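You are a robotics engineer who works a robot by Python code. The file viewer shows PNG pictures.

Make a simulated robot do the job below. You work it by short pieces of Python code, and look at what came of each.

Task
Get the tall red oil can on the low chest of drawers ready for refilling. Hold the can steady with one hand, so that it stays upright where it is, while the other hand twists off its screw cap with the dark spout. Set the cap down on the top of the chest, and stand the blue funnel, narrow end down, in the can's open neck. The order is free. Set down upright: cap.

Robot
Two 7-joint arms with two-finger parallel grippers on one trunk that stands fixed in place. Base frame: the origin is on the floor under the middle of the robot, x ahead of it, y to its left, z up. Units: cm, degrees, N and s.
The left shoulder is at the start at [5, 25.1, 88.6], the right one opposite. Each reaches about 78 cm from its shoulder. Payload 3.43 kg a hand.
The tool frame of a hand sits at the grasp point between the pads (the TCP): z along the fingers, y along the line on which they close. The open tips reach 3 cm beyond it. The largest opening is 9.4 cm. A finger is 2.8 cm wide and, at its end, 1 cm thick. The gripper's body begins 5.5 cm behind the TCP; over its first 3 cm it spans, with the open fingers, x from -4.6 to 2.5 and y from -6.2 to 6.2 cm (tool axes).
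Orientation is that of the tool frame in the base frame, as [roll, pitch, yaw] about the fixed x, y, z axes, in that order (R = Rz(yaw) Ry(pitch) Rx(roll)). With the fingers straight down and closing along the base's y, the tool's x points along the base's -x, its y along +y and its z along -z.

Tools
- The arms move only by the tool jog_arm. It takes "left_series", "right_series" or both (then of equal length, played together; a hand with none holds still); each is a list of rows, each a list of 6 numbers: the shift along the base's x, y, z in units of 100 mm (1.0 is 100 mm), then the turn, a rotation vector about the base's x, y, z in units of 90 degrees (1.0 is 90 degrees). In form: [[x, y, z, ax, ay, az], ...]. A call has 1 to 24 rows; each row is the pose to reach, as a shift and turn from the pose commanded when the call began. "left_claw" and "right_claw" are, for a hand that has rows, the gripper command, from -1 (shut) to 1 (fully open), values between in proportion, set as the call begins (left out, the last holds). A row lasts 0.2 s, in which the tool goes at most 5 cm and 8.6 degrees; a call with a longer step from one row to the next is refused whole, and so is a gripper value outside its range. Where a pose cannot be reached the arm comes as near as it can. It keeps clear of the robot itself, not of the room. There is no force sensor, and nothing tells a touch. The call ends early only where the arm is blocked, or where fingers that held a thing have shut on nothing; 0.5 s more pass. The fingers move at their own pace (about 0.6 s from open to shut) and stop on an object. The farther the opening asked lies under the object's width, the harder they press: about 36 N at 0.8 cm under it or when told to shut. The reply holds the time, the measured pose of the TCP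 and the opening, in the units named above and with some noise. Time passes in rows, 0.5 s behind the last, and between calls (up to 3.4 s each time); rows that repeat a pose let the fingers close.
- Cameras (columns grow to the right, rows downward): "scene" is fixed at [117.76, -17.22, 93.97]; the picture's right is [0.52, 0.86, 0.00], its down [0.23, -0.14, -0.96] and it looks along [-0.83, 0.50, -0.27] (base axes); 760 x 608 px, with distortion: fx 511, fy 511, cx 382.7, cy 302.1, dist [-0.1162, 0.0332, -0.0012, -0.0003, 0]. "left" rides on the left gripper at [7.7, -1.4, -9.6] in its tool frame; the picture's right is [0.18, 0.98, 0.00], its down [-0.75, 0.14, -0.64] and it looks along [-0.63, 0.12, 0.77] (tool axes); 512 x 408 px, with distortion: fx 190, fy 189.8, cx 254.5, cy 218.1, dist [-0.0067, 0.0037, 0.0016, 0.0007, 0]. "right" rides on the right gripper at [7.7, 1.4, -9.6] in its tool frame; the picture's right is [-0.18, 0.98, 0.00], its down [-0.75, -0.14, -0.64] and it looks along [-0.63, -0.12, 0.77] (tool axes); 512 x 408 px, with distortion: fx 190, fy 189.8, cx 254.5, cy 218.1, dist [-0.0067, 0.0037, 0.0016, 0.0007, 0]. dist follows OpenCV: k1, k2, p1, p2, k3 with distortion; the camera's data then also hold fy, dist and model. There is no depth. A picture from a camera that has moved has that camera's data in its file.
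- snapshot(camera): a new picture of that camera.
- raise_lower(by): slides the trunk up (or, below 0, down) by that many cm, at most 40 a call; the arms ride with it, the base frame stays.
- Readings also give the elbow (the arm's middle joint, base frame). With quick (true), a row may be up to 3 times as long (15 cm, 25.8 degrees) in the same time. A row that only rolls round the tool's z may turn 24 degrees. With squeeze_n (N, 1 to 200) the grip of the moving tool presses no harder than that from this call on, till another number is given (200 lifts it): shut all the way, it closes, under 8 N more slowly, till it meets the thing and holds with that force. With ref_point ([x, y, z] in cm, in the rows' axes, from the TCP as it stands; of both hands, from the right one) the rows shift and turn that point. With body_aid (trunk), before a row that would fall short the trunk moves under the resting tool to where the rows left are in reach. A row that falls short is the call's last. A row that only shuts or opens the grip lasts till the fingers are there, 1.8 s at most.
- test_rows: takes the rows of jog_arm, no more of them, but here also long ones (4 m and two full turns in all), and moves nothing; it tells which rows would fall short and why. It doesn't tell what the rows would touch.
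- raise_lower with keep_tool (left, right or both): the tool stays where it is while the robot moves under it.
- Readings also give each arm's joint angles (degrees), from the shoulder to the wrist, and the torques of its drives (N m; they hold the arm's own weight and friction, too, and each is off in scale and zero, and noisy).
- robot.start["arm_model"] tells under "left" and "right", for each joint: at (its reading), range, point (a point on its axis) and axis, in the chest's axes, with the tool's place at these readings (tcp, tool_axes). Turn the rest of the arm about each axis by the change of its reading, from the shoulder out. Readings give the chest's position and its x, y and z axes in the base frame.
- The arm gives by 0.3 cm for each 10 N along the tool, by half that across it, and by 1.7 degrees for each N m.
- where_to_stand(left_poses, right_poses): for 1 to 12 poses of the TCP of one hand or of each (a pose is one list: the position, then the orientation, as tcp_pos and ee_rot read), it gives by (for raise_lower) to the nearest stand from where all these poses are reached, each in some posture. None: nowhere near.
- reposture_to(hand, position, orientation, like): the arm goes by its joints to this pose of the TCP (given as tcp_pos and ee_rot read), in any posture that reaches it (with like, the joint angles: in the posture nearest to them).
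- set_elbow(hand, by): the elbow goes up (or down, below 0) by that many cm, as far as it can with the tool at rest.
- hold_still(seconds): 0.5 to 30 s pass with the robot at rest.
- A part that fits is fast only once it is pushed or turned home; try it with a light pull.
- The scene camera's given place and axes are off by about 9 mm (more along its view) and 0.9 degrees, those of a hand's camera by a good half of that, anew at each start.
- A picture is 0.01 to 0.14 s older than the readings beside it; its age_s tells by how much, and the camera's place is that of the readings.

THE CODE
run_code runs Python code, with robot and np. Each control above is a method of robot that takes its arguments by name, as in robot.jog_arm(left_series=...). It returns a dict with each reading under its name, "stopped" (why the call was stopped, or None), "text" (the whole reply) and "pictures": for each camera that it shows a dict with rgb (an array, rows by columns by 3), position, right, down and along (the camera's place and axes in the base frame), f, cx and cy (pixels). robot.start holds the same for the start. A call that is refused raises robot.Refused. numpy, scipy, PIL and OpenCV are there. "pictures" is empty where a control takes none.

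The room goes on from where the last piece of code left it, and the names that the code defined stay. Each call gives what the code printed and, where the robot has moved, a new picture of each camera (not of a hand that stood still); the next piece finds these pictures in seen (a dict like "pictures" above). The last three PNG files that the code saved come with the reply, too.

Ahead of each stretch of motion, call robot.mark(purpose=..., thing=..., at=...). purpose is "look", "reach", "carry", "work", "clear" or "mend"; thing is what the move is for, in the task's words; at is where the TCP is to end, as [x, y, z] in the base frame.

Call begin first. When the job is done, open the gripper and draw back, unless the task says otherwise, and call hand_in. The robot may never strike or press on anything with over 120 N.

Request:
begin()

```text
The code runs in /workdir/runs/start0.
t: 0.0
left_tcp_pos: [37.76, 41.24, 100.73]
left_ee_rot: [-179.9, 0.0, -179.9]
left_grip_width: 9.41
left_joint angles: [-13.0, 133.5, 33.2, 78.3, 130.8, -109.3, 13.6]
left_joint torques: [8.55, 7.34, 4.58, -3.92, 0.0, -0.02, 0.07]
left_elbow: [11.13, 45.83, 108.99]
right_tcp_pos: [40.21, 1.68, 104.82]
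right_ee_rot: [180.0, 0.0, -180.0]
right_grip_width: 9.4
right_joint angles: [139.4, -10.1, -102.2, 37.9, -42.2, 115.2, -126.3]
right_joint torques: [9.5, 4.95, 1.36, -5.11, 0.06, 0.07, -0.03]
right_elbow: [24.25, -17.93, 110.18]
trunk travel left (down, up): [-10.1, 33.0]
chest position: [-0.1, -0.07, 88.56]
chest axes: [[1.0, 0.0, 0.0], [0.0, 1.0, 0.0], [0.0, 0.0, 1.0]]
at 0 s; pictures: scene, right, left
```

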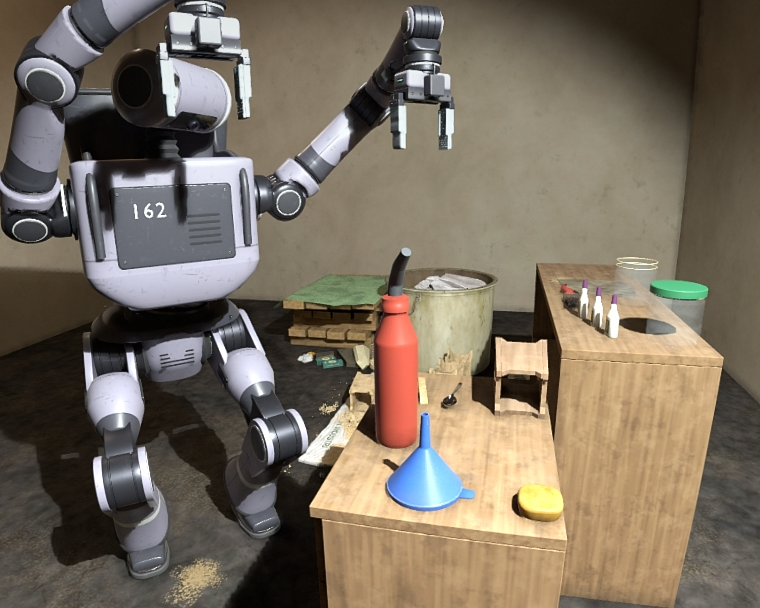

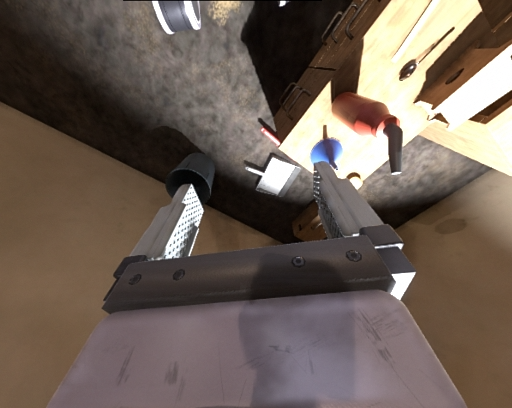

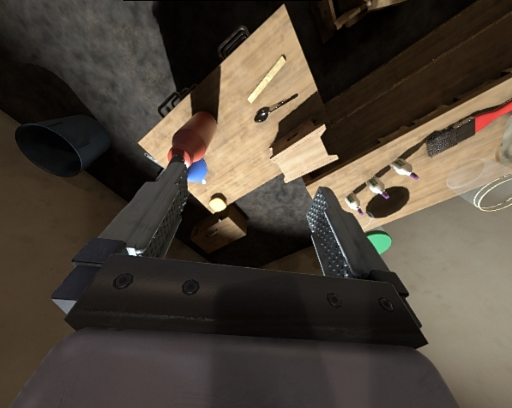

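```python
import cv2, json
from PIL import Image
S=robot.start
print({k:v for k,v in S.items() if k not in('pictures','text')})
for k,p in S['pictures'].items():
    print(k,{a:b for a,b in p.items() if a!='rgb'})
P=S['pictures']
def crop(p,x0,y0,x1,y1,s,name):
    im=Image.fromarray(p['rgb']).crop((x0,y0,x1,y1)).resize((int((x1-x0)*s),int((y1-y0)*s)),Image.BICUBIC)
    im.save(name)
crop(P['scene'],340,230,580,540,4,'a.png')
crop(P['right'],290,60,450,200,6,'b.png')
crop(P['left'],130,80,290,220,6,'c.png')
print([m for m in dir(robot) if not m.startswith('_')])
```

```text
{'stopped': None, 't': 0.0, 'left_tcp_pos': [37.76, 41.24, 100.73], 'left_ee_rot': [-179.9, 0.0, -179.9], 'left_grip_width': 9.41, 'left_joint angles': [-13.0, 133.5, 33.2, 78.3, 130.8, -109.3, 13.6], 'left_joint torques': [8.55, 7.34, 4.58, -3.92, 0.0, -0.02, 0.07], 'left_elbow': [11.13, 45.83, 108.99], 'right_tcp_pos': [40.21, 1.68, 104.82], 'right_ee_rot': [180.0, 0.0, -180.0], 'right_grip_width': 9.4, 'right_joint angles': [139.4, -10.1, -102.2, 37.9, -42.2, 115.2, -126.3], 'right_joint torques': [9.5, 4.95, 1.36, -5.11, 0.06, 0.07, -0.03], 'right_elbow': [24.25, -17.93, 110.18], 'trunk travel left (down, up)': [-10.1, 33.0], 'chest position': [-0.1, -0.07, 88.56], 'chest axes': [[1.0, 0.0, 0.0], [0.0, 1.0, 0.0], [0.0, 0.0, 1.0]], 'arm_model': {'left': {'at': [-13.02, 133.55, 33.18, 78.25, 130.8, -109.29, 13.64], 'range': [[-66.0, 170.0], [-23.0, 147.0], [-147.0, 147.0], [2.0, 144.0], [-164.0, 164.0], [-115.0, 115.0], [-172.0, 172.0]], 'point': [[5.0, 18.67, 0.0], [5.0, 25.11, 0.0], [6.39, 31.59, 5.99], [11.43, 45.93, 20.37], [19.82, 45.46, 24.65], [37.79, 41.12, 31.12], [37.79, 41.12, 25.62]], 'axis': [[0.0, -1.0, 0.0], [0.9743, 0.0, -0.2253], [-0.1552, -0.7248, -0.6712], [0.3966, 0.5766, -0.7143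], [-0.9174, 0.2216, -0.3305], [-0.2347, -0.9721, -0.0002], [-0.0002, -0.0002, 1.0]], 'slides': [False, False, False, False, False, False, False], 'tcp': [37.79, 41.13, 12.12], 'tool_axes': [[-1.0, -0.0011, -0.0002], [-0.0011, 1.0, 0.0002], [0.0002, 0.0002, -1.0]]}, 'right': {'at': [139.44, -10.08, -102.2, 37.89, -42.18, 115.16, -126.3], 'range': [[-66.0, 170.0], [-23.0, 147.0], [-147.0, 147.0], [2.0, 144.0], [-164.0, 164.0], [-115.0, 115.0], [-172.0, 172.0]], 'point': [[5.0, -18.67, 0.0], [5.0, -25.11, 0.0], [10.72, -23.55, 6.68], [24.15, -17.98, 21.73], [29.79, -12.56, 26.99], [40.28, 1.72, 35.34], [40.28, 1.72, 29.84]], 'axis': [[0.0, -1.0, 0.0], [0.7598, 0.0, -0.6502], [0.6401, 0.1751, 0.748], [-0.7667, 0.2081, 0.6074], [0.5355, 0.7291, 0.4261], [-0.806, 0.592, 0.0], [0.0006, 0.0008, -1.0]], 'slides': [False, False, False, False, False, False, False], 'tcp': [40.29, 1.73, 16.34], 'tool_axes': [[-1.0, -0.0001, -0.0006], [-0.0001, 1.0, 0.0008], [0.0006, 0.0008, -1.0]]}}}
scene {'position': array([117.76, -17.22,  93.97]), 'right': array([0.5164, 0.8564, 0.    ]), 'down': array([ 0.229 , -0.1381, -0.9636]), 'along': array([-0.8252,  0.4976, -0.2674]), 'f': 511.0, 'cx': 382.7, 'cy': 302.1, 'fy': 511.0, 'dist': array([-0.1162,  0.0332, -0.0012, -0.0003,  0.    ]), 'model': 'radial', 'age_s': 0.098}
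right {'position': array([ 32.7 ,   3.14, 114.49]), 'right': array([1.843e-01, 9.828e-01, 7.000e-04]), 'down': array([ 0.7527, -0.1416,  0.643 ]), 'along': array([ 0.632 , -0.118 , -0.7659]), 'f': 190.0, 'cx': 254.5, 'cy': 218.1, 'fy': 189.8, 'dist': array([-0.0067,  0.0037,  0.0016,  0.0007,  0.    ]), 'model': 'radial', 'age_s': 0.042}
left {'position': array([ 30.28,  39.68, 110.33]), 'right': array([-1.844e-01,  9.829e-01,  3.000e-04]), 'down': array([0.7527, 0.141 , 0.6431]), 'along': array([ 0.6321,  0.1187, -0.7659]), 'f': 190.0, 'cx': 254.5, 'cy': 218.1, 'fy': 189.8, 'dist': array([-0.0067,  0.0037,  0.0016,  0.0007,  0.    ]), 'model': 'radial', 'age_s': 0.018}
['Refused', 'start']
at 0 s; pictures: a.png, b.png, c.png
```

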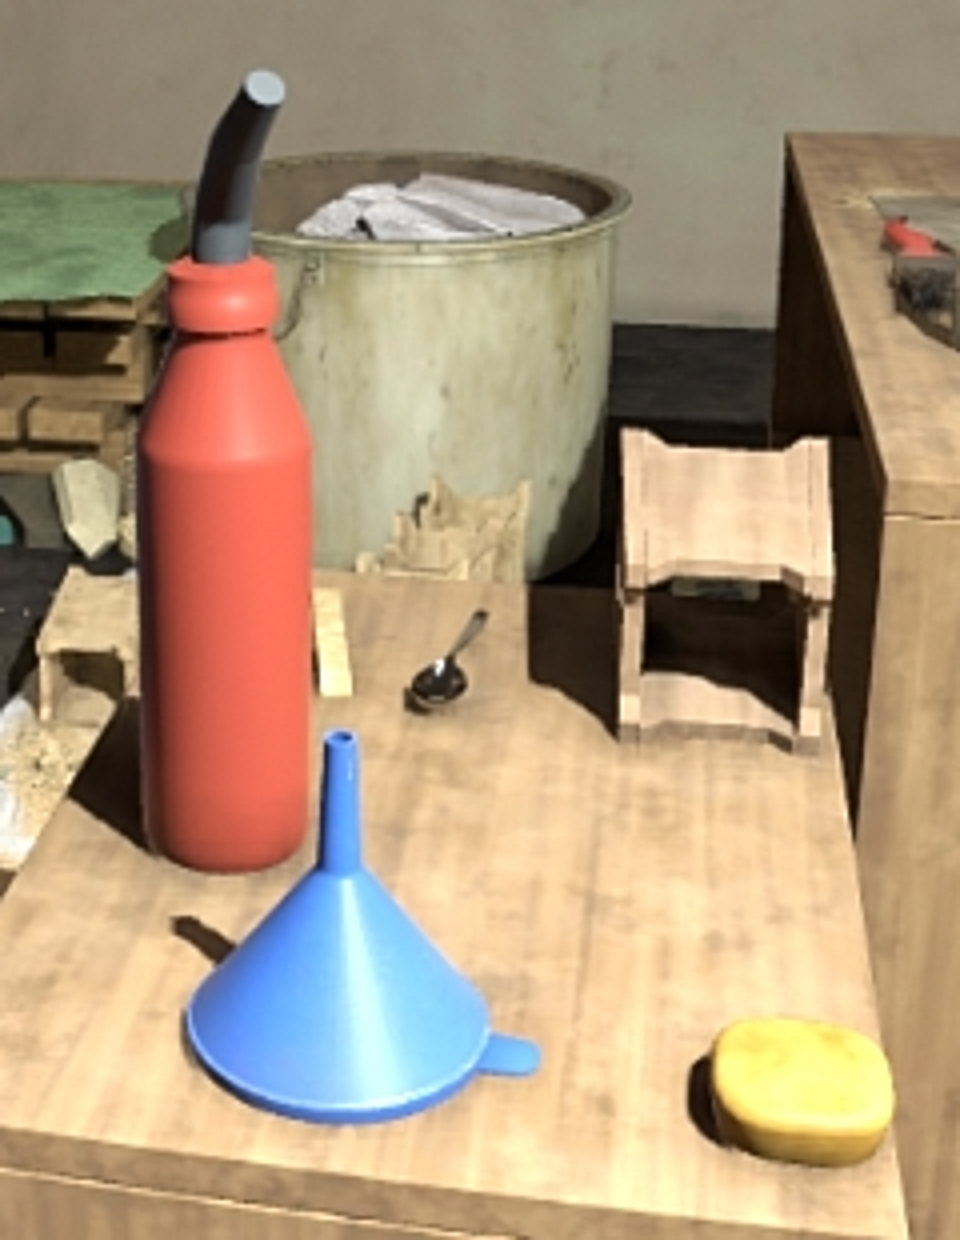

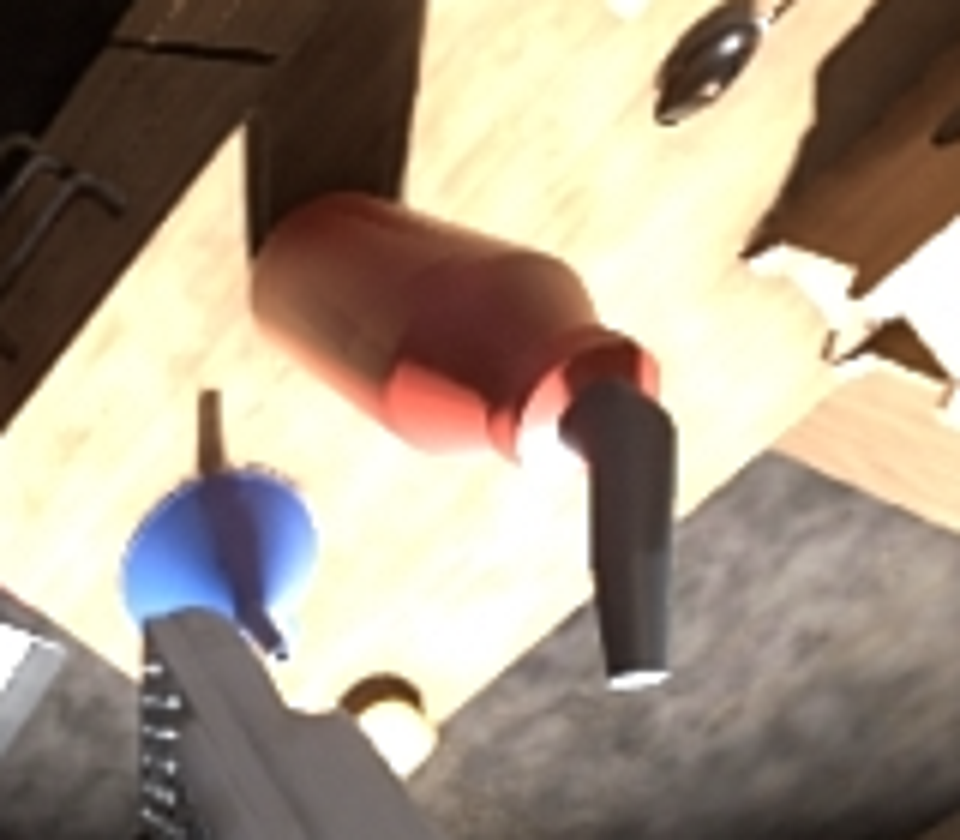

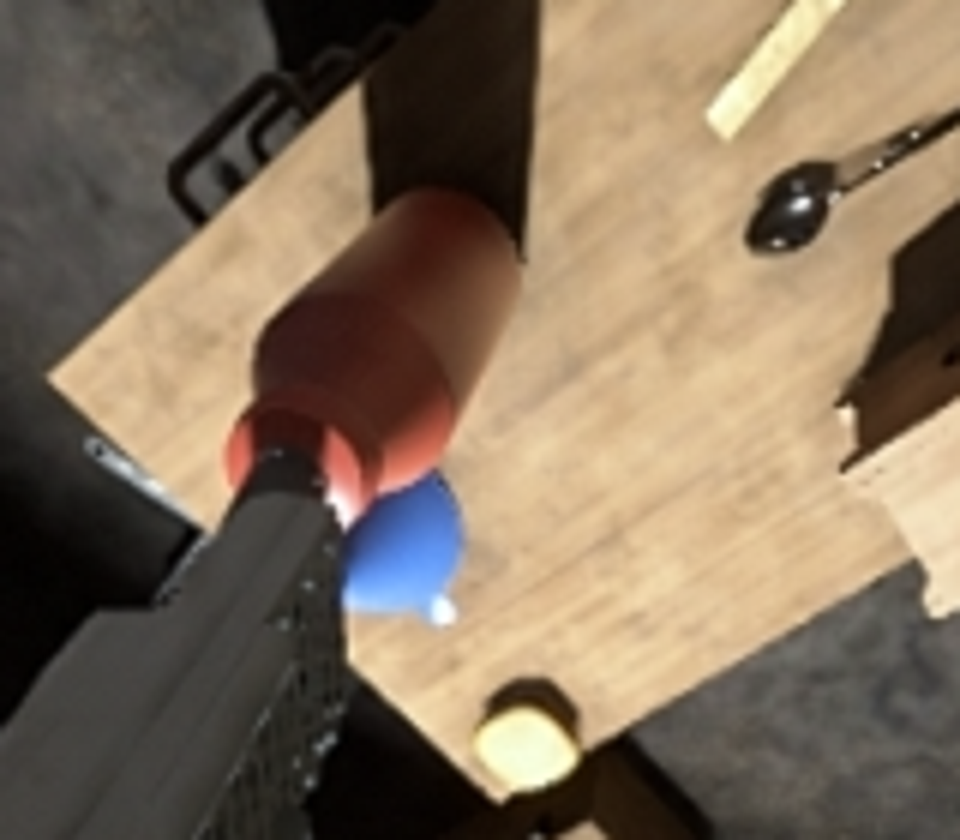

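```python
from scipy.spatial.transform import Rotation as Rot
from scipy.optimize import least_squares
np.set_printoptions(precision=2,suppress=True,linewidth=160)
def Kof(p): return np.array([[p['f'],0,p['cx']],[0,p.get('fy',p['f']),p['cy']],[0,0,1.]])
def Rof(p): return np.array([p['right'],p['down'],p['along']])
def ray(p,uv):
    x=cv2.undistortPointsIter(np.array([[uv]],float),Kof(p),np.array(p['dist']),None,None,(3,50,1e-9))[0,0]
    d=Rof(p).T@np.array([x[0],x[1],1]); return np.array(p['position']),d/np.linalg.norm(d)
def proj(p,X):
    X=np.atleast_2d(np.array(X,float)); c=(X-p['position'])@Rof(p).T
    return cv2.projectPoints(c,np.zeros(3),np.zeros(3),Kof(p),np.array(p['dist']))[0][:,0]
def tri(obs):
    A=np.zeros((3,3));b=np.zeros(3)
    for p,uv in obs:
        o,d=ray(p,uv);M=np.eye(3)-np.outer(d,d);A+=M;b+=M@o
    X=np.linalg.solve(A,b)
    return X,[np.round(proj(p,X)[0]-uv,1) for p,uv in obs]
def onz(p,uv,z):
    o,d=ray(p,uv);return o+d*(z-o[2])/d[2]
sc,rc,lc=P['scene'],P['right'],P['left']
def crop(p,x0,y0,x1,y1,s,name,pts=None,grid=0):
    rgb=p['rgb'] if isinstance(p,dict) else p
    im=cv2.resize(np.ascontiguousarray(rgb[y0:y1,x0:x1]),None,fx=s,fy=s,interpolation=cv2.INTER_CUBIC)
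    if grid:
        for x in range((x0//grid+1)*grid,x1,grid):
            X=int((x-x0+.5)*s);cv2.line(im,(X,0),(X,8),(0,255,0),1);cv2.putText(im,str(x),(X-12,20),0,0.4,(0,255,0),1)
        for y in range((y0//grid+1)*grid,y1,grid):
            Y=int((y-y0+.5)*s);cv2.line(im,(0,Y),(8,Y),(0,255,0),1);cv2.putText(im,str(y),(10,Y+4),0,0.4,(0,255,0),1)
    if pts is not None:
        for u,v in pts:
            if abs(u)<5000 and abs(v)<5000: cv2.circle(im,(int((u-x0+.5)*s),int((v-y0+.5)*s)),1,(0,255,0),-1)
    Image.fromarray(im).save(name)
def uc(x,y,x0,y0,s): return (x0+x/s-.5,y0+y/s-.5)
a=lambda x,y:uc(x,y,340,230,4); b=lambda x,y:uc(x,y,290,60,6); c=lambda x,y:uc(x,y,130,80,6)
print('corner',tri([(sc,(310.5,508)),(rc,(279,148)),(lc,c(48,378))]))
print('corner2',tri([(sc,(566,543)),(lc,c(500,803))]))
print('spout tip',tri([(sc,a(263,88)),(rc,b(637,680))]))
print('funnel tip',tri([(sc,a(341,736)),(rc,b(280,655))]))
print('cap top',tri([(sc,a(222,265)),(rc,b(590,410)),(lc,c(290,470))]))
print('spoon',tri([(sc,a(440,685)),(rc,b(712,55)),(lc,c(790,210))]))
print('sponge',tri([(sc,a(803,1070)),(rc,b(398,738)),(lc,c(527,745))]))
print('tab',tri([(sc,a(520,1055)),(lc,c(441,610))]))
crop(sc,140,0,480,170,3,'a.png',grid=20)
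crop(sc,290,340,740,608,2,'b.png',grid=20)
crop(rc,250,0,512,220,4,'c.png',grid=20)
```

```text
corner (array([58.48,  6.24, 45.68]), [array([ 0.6, -3.8]), array([-3.1,  0.4]), array([3.4, 1. ])])
corner2 (array([84.11, 31.39, 45.91]), [array([ 0., -0.]), array([-0., -0.])])
spout tip (array([53.66, 25.99, 81.  ]), [array([ 3.1, -2.8]), array([-3.4, -1.6])])
funnel tip (array([63.34, 23.23, 58.48]), [array([ 2.5, -1.5]), array([-1.3, -0.5])])
cap top (array([48.27, 27.4 , 72.64]), [array([ 1.6, -2.8]), array([-3.8,  0.2]), array([ 1.5, -0.3])])
spoon (array([42.53, 44.49, 46.38]), [array([ 0.6, -2. ]), array([-3.5,  0.5]), array([1.5, 0.6])])
sponge (array([76.67, 34.16, 48.28]), [array([ 0.3, -4.4]), array([-3.6,  0.6]), array([2.3, 0.1])])
tab (array([68.95, 27.19, 46.18]), [array([-1.4,  0.2]), array([0.4, 0.4])])
at 0 s; pictures: a.png, b.png, c.png
```

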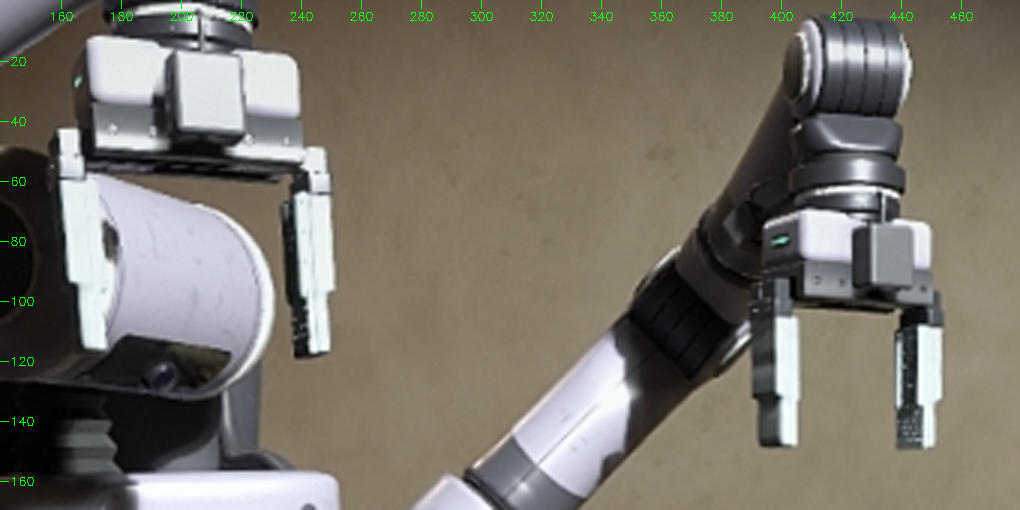

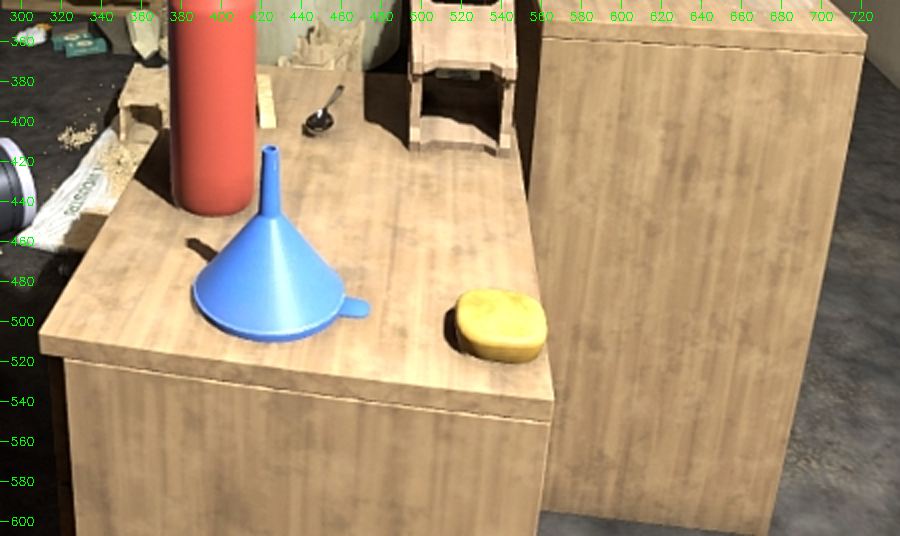

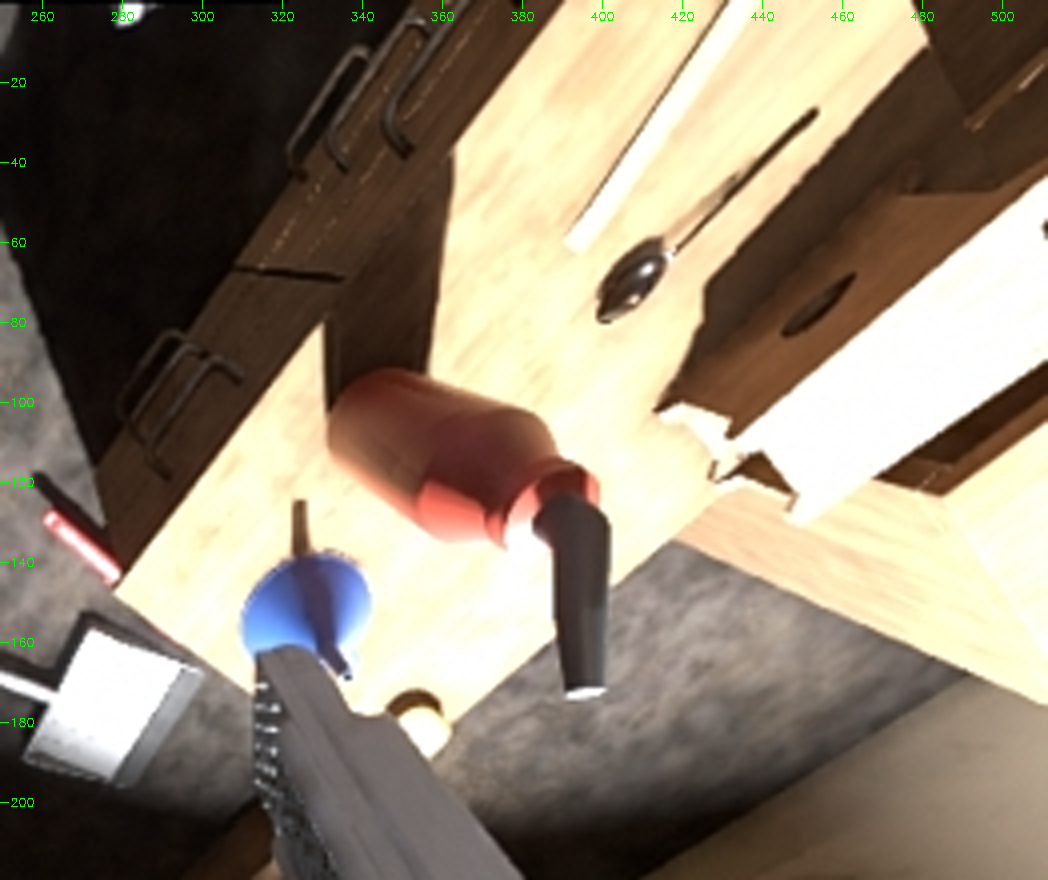

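```python
def Rtool(rpy): return Rot.from_euler('xyz',rpy,degrees=True).as_matrix()
def tips(S,h):
    R=Rtool(S[h+'_ee_rot']);t=np.array(S[h+'_tcp_pos']);w=S[h+'_grip_width']/2
    return np.array([t+R@np.array([x,s*(w+y),3]) for s in(-1,1) for x in(-1.4,1.4) for y in (0,1)])
crop(sc,150,70,260,135,8,'a.png',proj(sc,tips(S,'right')),10)
crop(sc,375,90,470,160,8,'b.png',proj(sc,tips(S,'left')),10)
crop(rc,150,140,380,250,4,'c1.png',proj(rc,tips(S,'right')),10)
crop(lc,130,140,360,250,4,'c2.png',proj(lc,tips(S,'left')),10)
Image.fromarray(np.vstack([np.array(Image.open('c1.png')),np.array(Image.open('c2.png'))])).save('c.png')
for n in 'ab': Image.open(n+'.png').copy().save(n+'.png')
print(proj(sc,tips(S,'right')),proj(sc,tips(S,'left')),proj(rc,tips(S,'right')),proj(lc,tips(S,'left')))
```

```text
[[184.59 105.3 ]
 [177.1  105.11]
 [180.98 107.31]
 [173.72 107.14]
 [251.02 107.31]
 [257.68 107.54]
 [245.49 109.11]
 [251.97 109.32]] [[413.07 140.01]
 [408.44 139.86]
 [404.44 140.51]
 [399.88 140.37]
 [454.13 141.44]
 [458.24 141.6 ]
 [444.99 141.83]
 [449.05 141.98]] [[202.27 211.42]
 [191.14 213.14]
 [189.02 182.69]
 [176.66 184.86]
 [315.69 194.05]
 [328.74 192.07]
 [316.42 160.57]
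 [331.23 158.04]] [[194.16 194.57]
 [181.09 192.63]
 [193.49 161.02]
 [178.64 158.52]
 [308.09 211.63]
 [319.28 213.32]
 [321.53 182.78]
 [333.97 184.92]]
at 0 s; pictures: c.png, a.png, b.png
```

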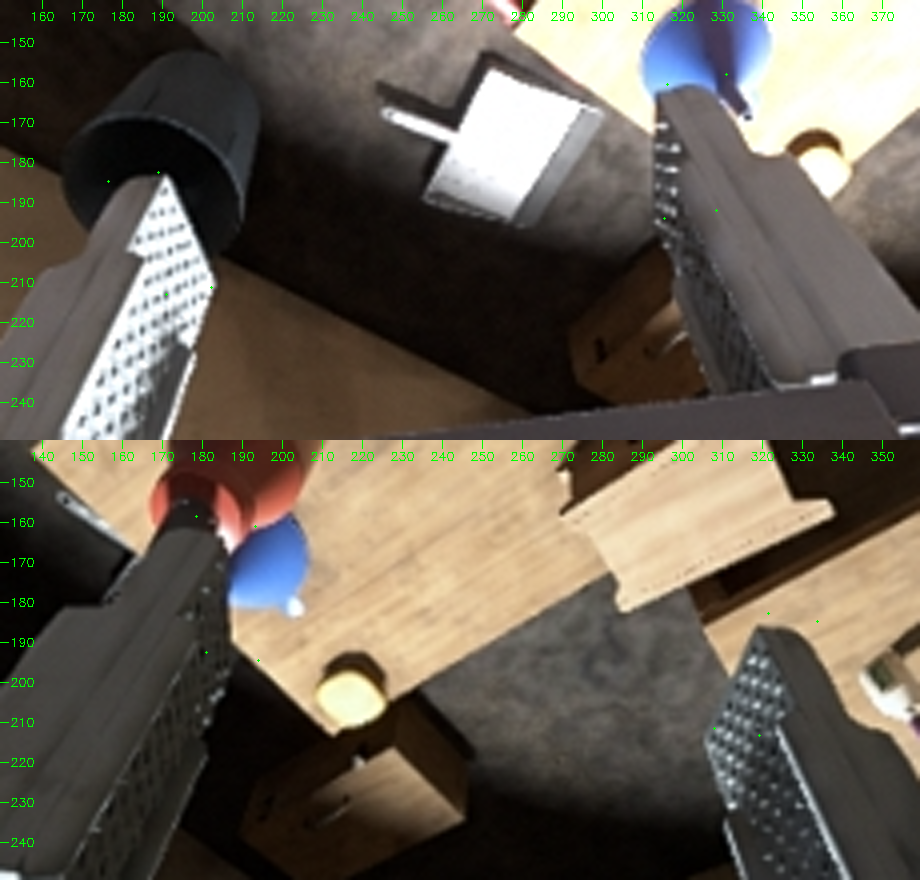

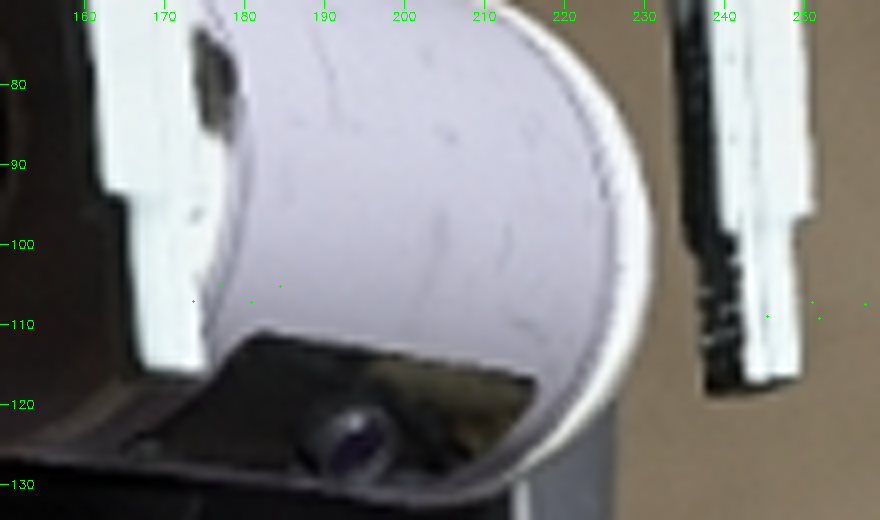

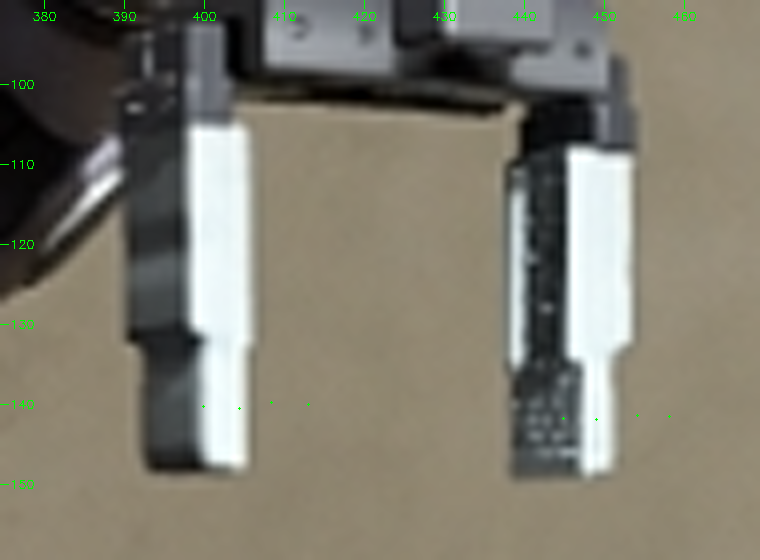

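```python
def avg(cam,n=6):
    L=[robot.snapshot(camera=cam) for _ in range(n)]
    ps=[l['pictures'][cam] for l in L]
    p=dict(ps[-1]);p['rgb']=np.clip(np.mean([q['rgb'].astype(float) for q in ps],0)+.5,0,255).astype(np.uint8)
    for k in('position','right','down','along'): p[k]=np.mean([q[k] for q in ps],0)
    return p,L
sc0,L=avg('scene');rc0,L2=avg('right');lc0,L3=avg('left')
print(L[0]['text']);print([l['pictures']['left']['position'] for l in L3])
def gam(p,g=0.6):
    q=dict(p);q['rgb']=(255*(p['rgb']/255.)**g).astype(np.uint8);return q
crop(gam(sc0,.7),365,235,435,355,9,'a.png',grid=10)
crop(gam(rc0,.8),320,80,420,185,9,'b.png',grid=10)
crop(gam(lc0,.8),120,0,360,230,4,'c.png',grid=10)
```

```text
taken
[array([ 30.28,  39.68, 110.33]), array([ 30.28,  39.68, 110.33]), array([ 30.28,  39.68, 110.33]), array([ 30.28,  39.68, 110.33]), array([ 30.28,  39.68, 110.33]), array([ 30.28,  39.68, 110.33])]
at 0 s; pictures: a.png, b.png, c.png
```

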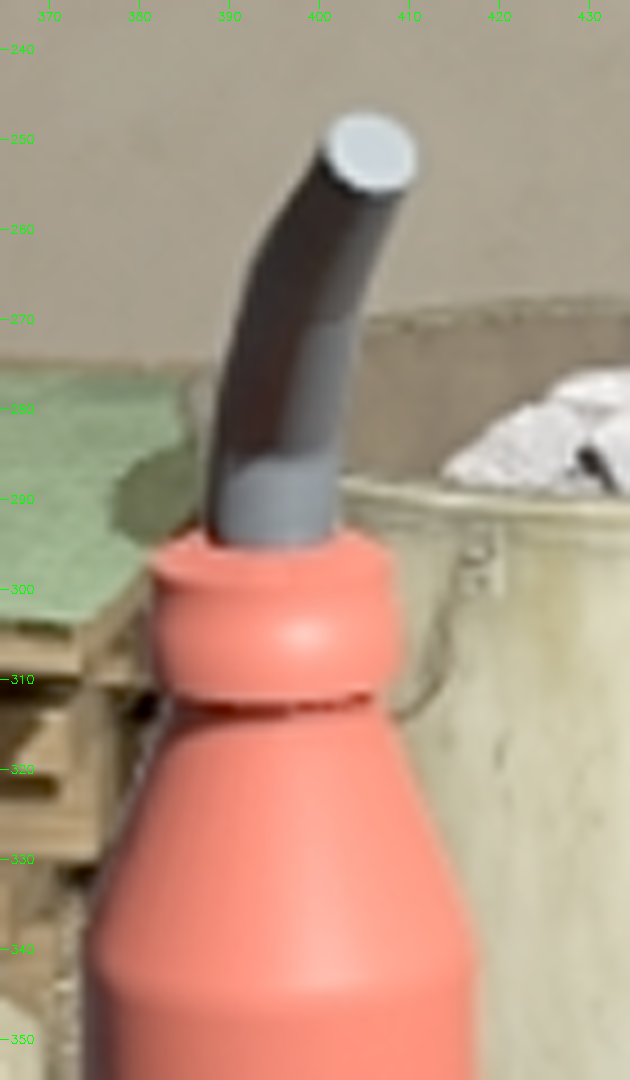

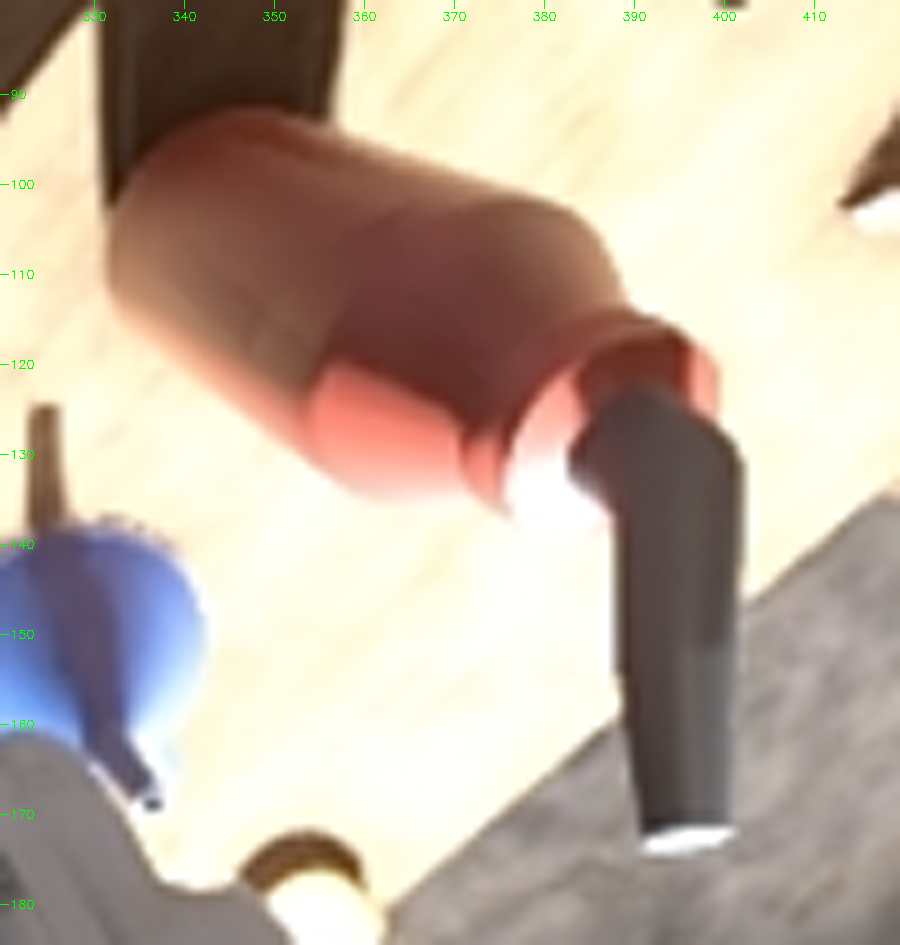

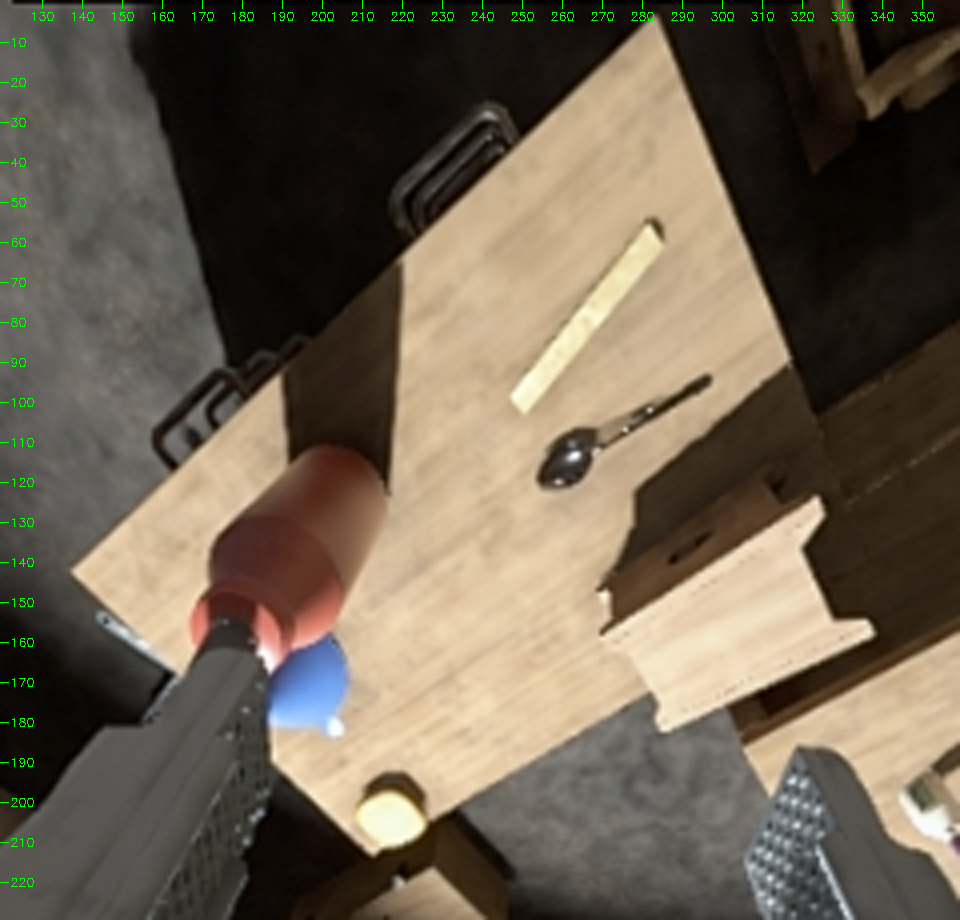

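```python
def corr(p,e):
    q=dict(p);R=Rof(p);R2=Rot.from_rotvec(np.radians(e[3:])).as_matrix()@R
    q['position']=np.array(p['position'])+R.T@e[:3];q['right'],q['down'],q['along']=R2;return q
tr,tl=tips(S,'right'),tips(S,'left')
known=[('scene',sc0,tr[0],(175.5,116.2),.7),('scene',sc0,tr[1],(167.5,116),.7),('scene',sc0,tr[4],(242.7,116.7),.7),('scene',sc0,tr[5],(249.6,116.6),.7),('scene',sc0,tr[6],(237.5,118.8),.7),
('scene',sc0,tl[0],(405.3,148),.7),('scene',sc0,tl[1],(400,147.8),.7),('scene',sc0,tl[3],(392.7,148.3),.7),('scene',sc0,tl[4],(447,148.6),.7),('scene',sc0,tl[5],(451.2,148.6),.7),('scene',sc0,tl[6],(438.3,149.1),.7),
('right',rc0,tr[2],(190.5,183.3),1.5),('right',rc0,tr[0],(203,209),2),('right',rc0,tr[6],(313.7,162),1.5),
('left',lc0,tl[6],(319,186),1.5),('left',lc0,tl[4],(306,214),2),('left',lc0,tl[2],(185,163),2.5)]
s_=lambda uv:('scene',sc0,uv); r_=lambda uv:('right',rc0,uv); l_=lambda uv:('left',lc0,uv)
pts={'A':[s_((309.7,507.2)),r_((278.3,147.5)),l_((137.3,142.2))],
'B':[s_((566,540.5)),l_((213,213.3))],
'tip':[s_((405.6,251.6)),r_((396,172.8))],
'ftip':[s_((424.8,413.5)),r_((336.5,168.8))],
'cap':[s_((395,296)),r_((387.3,128)),l_((178,157.5))],
'spoonend':[s_(a(484,612)),r_((453,27.3)),l_((296.3,94.3))],
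'ruler':[s_(a(337,690)),r_((392.6,61)),l_((248.7,100.5))],
'st1':[s_(a(625,568)),l_((269.5,157.5))],'st2':[s_(a(830,578)),l_((285,182)),r_((447,130))],
'st3':[s_(a(621,430)),l_((324.5,123.5))],'st4':[s_(a(830,438)),l_((338,158))],
'sponge':[s_(a(803,1070)),r_(b(398,738)),l_(c(527,745))],
'tab':[s_(a(520,1055)),l_(c(441,610))]}
cams=['scene','right','left']
def BA():
    names=list(pts);X0=[tri([(p,uv) for _,p,uv in pts[n]])[0] for n in names]
    sig=np.array([.5,.5,.8,.55,.55,.55]+[.3,.3,.4,.35,.35,.35]*2)
    def res(v):
        E={k:v[6*i:6*i+6] for i,k in enumerate(cams)};X=dict(zip(names,v[18:].reshape(-1,3)))
        r=list(v[:18]/sig)
        for k,p,Y,uv,s in known: r+=list((proj(corr(p,E[k]),Y)[0]-uv)/s)
        for n in names:
            for k,p,uv in pts[n]: r+=list((proj(corr(p,E[k]),X[n])[0]-uv)/.7)
        r.append((X['A'][2]-X['B'][2])/.05)
        return np.array(r)
    o=least_squares(res,np.r_[np.zeros(18),np.ravel(X0)],loss='soft_l1',f_scale=1.5)
    v=o.x;E={k:v[6*i:6*i+6] for i,k in enumerate(cams)};X=dict(zip(names,v[18:].reshape(-1,3)))
    for k in E:print(k,E[k])
    for n in names:print(n,X[n],[np.round(proj(corr(p,E[k]),X[n])[0]-uv,1) for k,p,uv in pts[n]])
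    print([np.round(proj(corr(p,E[k]),Y)[0]-uv,1).tolist() for k,p,Y,uv,s in known])
    return E,X
E,X=BA()
scC,rcC,lcC=corr(sc0,E['scene']),corr(rc0,E['right']),corr(lc0,E['left'])
```

```text
scene [ 0.65 -0.07  0.36 -0.86 -0.16 -0.79]
right [ 0.05  0.08 -0.54 -0.03  0.04 -0.06]
left [ 0.18 -0.29  0.43  0.32 -0.6  -0.2 ]
A [57.91  6.96 46.44] [array([ 0.3, -0.1]), array([-0.6,  0.1]), array([-0.1, -0.1])]
B [83.25 32.57 46.45] [array([ 0.2, -0. ]), array([-0.3, -0.6])]
tip [53.7  26.66 81.69] [array([ 0.1, -0.1]), array([-0.2, -0.1])]
ftip [63.12 23.67 59.38] [array([ 0., -0.]), array([-0., -0.])]
cap [48.06 28.17 73.25] [array([-0.5,  0.4]), array([ 0.6, -0.1]), array([-0.1,  0.6])]
spoonend [35.63 53.67 47.03] [array([-0.3, -0.1]), array([-0.2,  0.1]), array([0.7, 0.1])]
ruler [39.66 40.58 47.25] [array([-0. ,  0.1]), array([ 0.2, -0.2]), array([-0.2,  0.2])]
st1 [51.38 49.01 56.13] [array([-0.2,  0.1]), array([0.2, 0.2])]
st2 [58.31 55.59 56.34] [array([-0.3,  0.5]), array([-0.4,  0.2]), array([1.1, 0.2])]
st3 [39.35 60.18 57.71] [array([ 0.4, -0.1]), array([-0.3, -0.3])]
st4 [47.28 67.97 57.89] [array([-0.3,  0.2]), array([0.3, 0.5])]
sponge [76.45 34.73 48.49] [array([ 0.1, -0.2]), array([-2.5,  0.1]), array([ 0.9, -0.1])]
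tab [68.37 28.36 46.92] [array([-0.1,  0. ]), array([0.1, 0.1])]
[[0.1, -0.3], [0.6, -0.2], [-0.3, 0.4], [-0.5, 0.6], [-0.4, 0.1], [0.5, -0.4], [1.2, -0.3], [0.0, -0.2], [0.1, -0.1], [0.0, -0.0], [-0.3, -0.1], [0.3, -0.2], [0.5, 1.9], [-0.3, -0.3], [-0.2, -1.5], [-0.8, -0.2], [1.2, -0.7]]
at 0 s; pictures: none, as the robot has not moved
```

```python
def rz(p,uv,ax):
    o,d=ray(p,uv);t=((np.array(ax)-o[:2])@d[:2])/(d[:2]@d[:2]);Q=o+t*d
    n=np.array([d[1],-d[0]]);n/=np.linalg.norm(n);return round((Q[:2]-ax)@n,2),round(Q[2],2)
can=np.array([48.06,28.17]);fun=np.array([63.12,23.67]);zt=46.45
img=sc0['rgb'].astype(float)
red=(img[...,0]-img[...,1])/(img[...,0]+img[...,1]+10)
for v in list(range(294,350,3))+list(range(350,445,12)):
    xs=np.where(red[v,365:419]>0.25)[0]+365
    if len(xs):print(v,rz(scC,(xs[0]-.5,v),can),rz(scC,(xs[-1]+.5,v),can))
blue=(img[...,2]-img[...,0])
for v in range(412,500,4):
    xs=np.where(blue[v,380:464]>15)[0]+380
    if len(xs):print('f',v,rz(scC,(xs[0]-.5,v),fun),rz(scC,(xs[-1]+.5,v),fun))
def circ(c,r,z,n=48):
    t=np.linspace(0,2*np.pi,n,endpoint=False);return np.c_[c[0]+r*np.cos(t),c[1]+r*np.sin(t),np.full(n,z)]
M=np.vstack([circ(can,3.7,zt+.5),circ(can,3.7,65.5),circ(can,2.25,73.25),circ(can,2.25,70.8),circ(fun,5.7,zt),circ(fun,5.7,zt+.7),circ(fun,.55,59.3,12)])
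crop(gam(scC,.8),350,280,490,520,5,'a.png',proj(scC,M),10)
crop(gam(rcC,.9),300,80,420,185,8,'b.png',proj(rcC,M),10)
crop(gam(lcC,.8),150,100,240,200,9,'c.png',proj(lcC,M),10)
```

```text
294 (np.float64(-1.82), np.float64(73.7)) (np.float64(-0.99), np.float64(73.69))
297 (np.float64(-1.99), np.float64(73.19)) (np.float64(2.18), np.float64(73.16))
300 (np.float64(-2.17), np.float64(72.67)) (np.float64(2.18), np.float64(72.64))
303 (np.float64(-2.17), np.float64(72.15)) (np.float64(2.35), np.float64(72.12))
306 (np.float64(-2.18), np.float64(71.63)) (np.float64(2.35), np.float64(71.6))
309 (np.float64(-2.19), np.float64(71.11)) (np.float64(2.35), np.float64(71.08))
312 (np.float64(-5.05), np.float64(70.68)) (np.float64(2.01), np.float64(70.56))
315 (np.float64(-1.86), np.float64(70.06)) (np.float64(2.18), np.float64(70.03))
318 (np.float64(-2.21), np.float64(69.54)) (np.float64(2.35), np.float64(69.51))
321 (np.float64(-2.38), np.float64(69.01)) (np.float64(2.52), np.float64(68.98))
324 (np.float64(-2.56), np.float64(68.48)) (np.float64(2.69), np.float64(68.45))
327 (np.float64(-2.74), np.float64(67.96)) (np.float64(3.03), np.float64(67.93))
330 (np.float64(-2.92), np.float64(67.43)) (np.float64(3.2), np.float64(67.4))
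333 (np.float64(-3.09), np.float64(66.9)) (np.float64(3.37), np.float64(66.86))
336 (np.float64(-3.44), np.float64(66.37)) (np.float64(3.54), np.float64(66.33))
339 (np.float64(-3.45), np.float64(65.83)) (np.float64(3.72), np.float64(65.8))
342 (np.float64(-3.46), np.float64(65.29)) (np.float64(3.72), np.float64(65.26))
345 (np.float64(-3.3), np.float64(64.74)) (np.float64(3.72), np.float64(64.71))
348 (np.float64(-3.31), np.float64(64.2)) (np.float64(3.72), np.float64(64.17))
350 (np.float64(-3.31), np.float64(63.83)) (np.float64(3.73), np.float64(63.81))
362 (np.float64(-3.35), np.float64(61.63)) (np.float64(3.91), np.float64(61.61))
374 (np.float64(-3.21), np.float64(59.39)) (np.float64(3.75), np.float64(59.37))
386 (np.float64(-3.42), np.float64(57.12)) (np.float64(3.77), np.float64(57.1))
398 (np.float64(-3.29), np.float64(54.81)) (np.float64(3.78), np.float64(54.8))
410 (np.float64(-3.32), np.float64(52.46)) (np.float64(3.8), np.float64(52.46))
422 (np.float64(-3.36), np.float64(50.08)) (np.float64(3.82), np.float64(50.07))
434 (np.float64(-3.94), np.float64(47.68)) (np.float64(3.84), np.float64(47.65))
f 412 (np.float64(-0.34), np.float64(59.62)) (np.float64(0.1), np.float64(59.63))
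f 416 (np.float64(-0.63), np.float64(58.96)) (np.float64(0.69), np.float64(59.0))
f 420 (np.float64(-0.62), np.float64(58.31)) (np.float64(0.7), np.float64(58.35))
f 424 (np.float64(-0.61), np.float64(57.65)) (np.float64(0.71), np.float64(57.69))
f 428 (np.float64(-0.61), np.float64(56.99)) (np.float64(0.72), np.float64(57.03))
f 432 (np.float64(-0.75), np.float64(56.33)) (np.float64(0.73), np.float64(56.37))
f 436 (np.float64(-0.74), np.float64(55.66)) (np.float64(0.74), np.float64(55.7))
f 440 (np.float64(-0.73), np.float64(54.99)) (np.float64(0.9), np.float64(55.04))
f 444 (np.float64(-0.73), np.float64(54.31)) (np.float64(0.91), np.float64(54.36))
f 448 (np.float64(-1.17), np.float64(53.62)) (np.float64(1.22), np.float64(53.7))
f 452 (np.float64(-1.76), np.float64(52.93)) (np.float64(1.83), np.float64(53.05))
f 456 (np.float64(-2.36), np.float64(52.24)) (np.float64(2.29), np.float64(52.39))
f 460 (np.float64(-2.81), np.float64(51.56)) (np.float64(2.91), np.float64(51.75))
f 464 (np.float64(-3.41), np.float64(50.87)) (np.float64(3.37), np.float64(51.1))
f 468 (np.float64(-4.17), np.float64(50.19)) (np.float64(3.99), np.float64(50.46))
f 472 (np.float64(-4.63), np.float64(49.51)) (np.float64(4.46), np.float64(49.81))
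f 476 (np.float64(-5.25), np.float64(48.83)) (np.float64(5.09), np.float64(49.19))
f 480 (np.float64(-5.56), np.float64(48.13)) (np.float64(5.56), np.float64(48.54))
f 484 (np.float64(-5.87), np.float64(47.44)) (np.float64(5.74), np.float64(47.86))
f 488 (np.float64(-5.72), np.float64(46.7)) (np.float64(6.07), np.float64(47.19))
f 492 (np.float64(-5.58), np.float64(45.96)) (np.float64(6.1), np.float64(46.47))
f 496 (np.float64(-5.12), np.float64(45.2)) (np.float64(6.13), np.float64(45.75))
at 0 s; pictures: a.png, b.png, c.png
```

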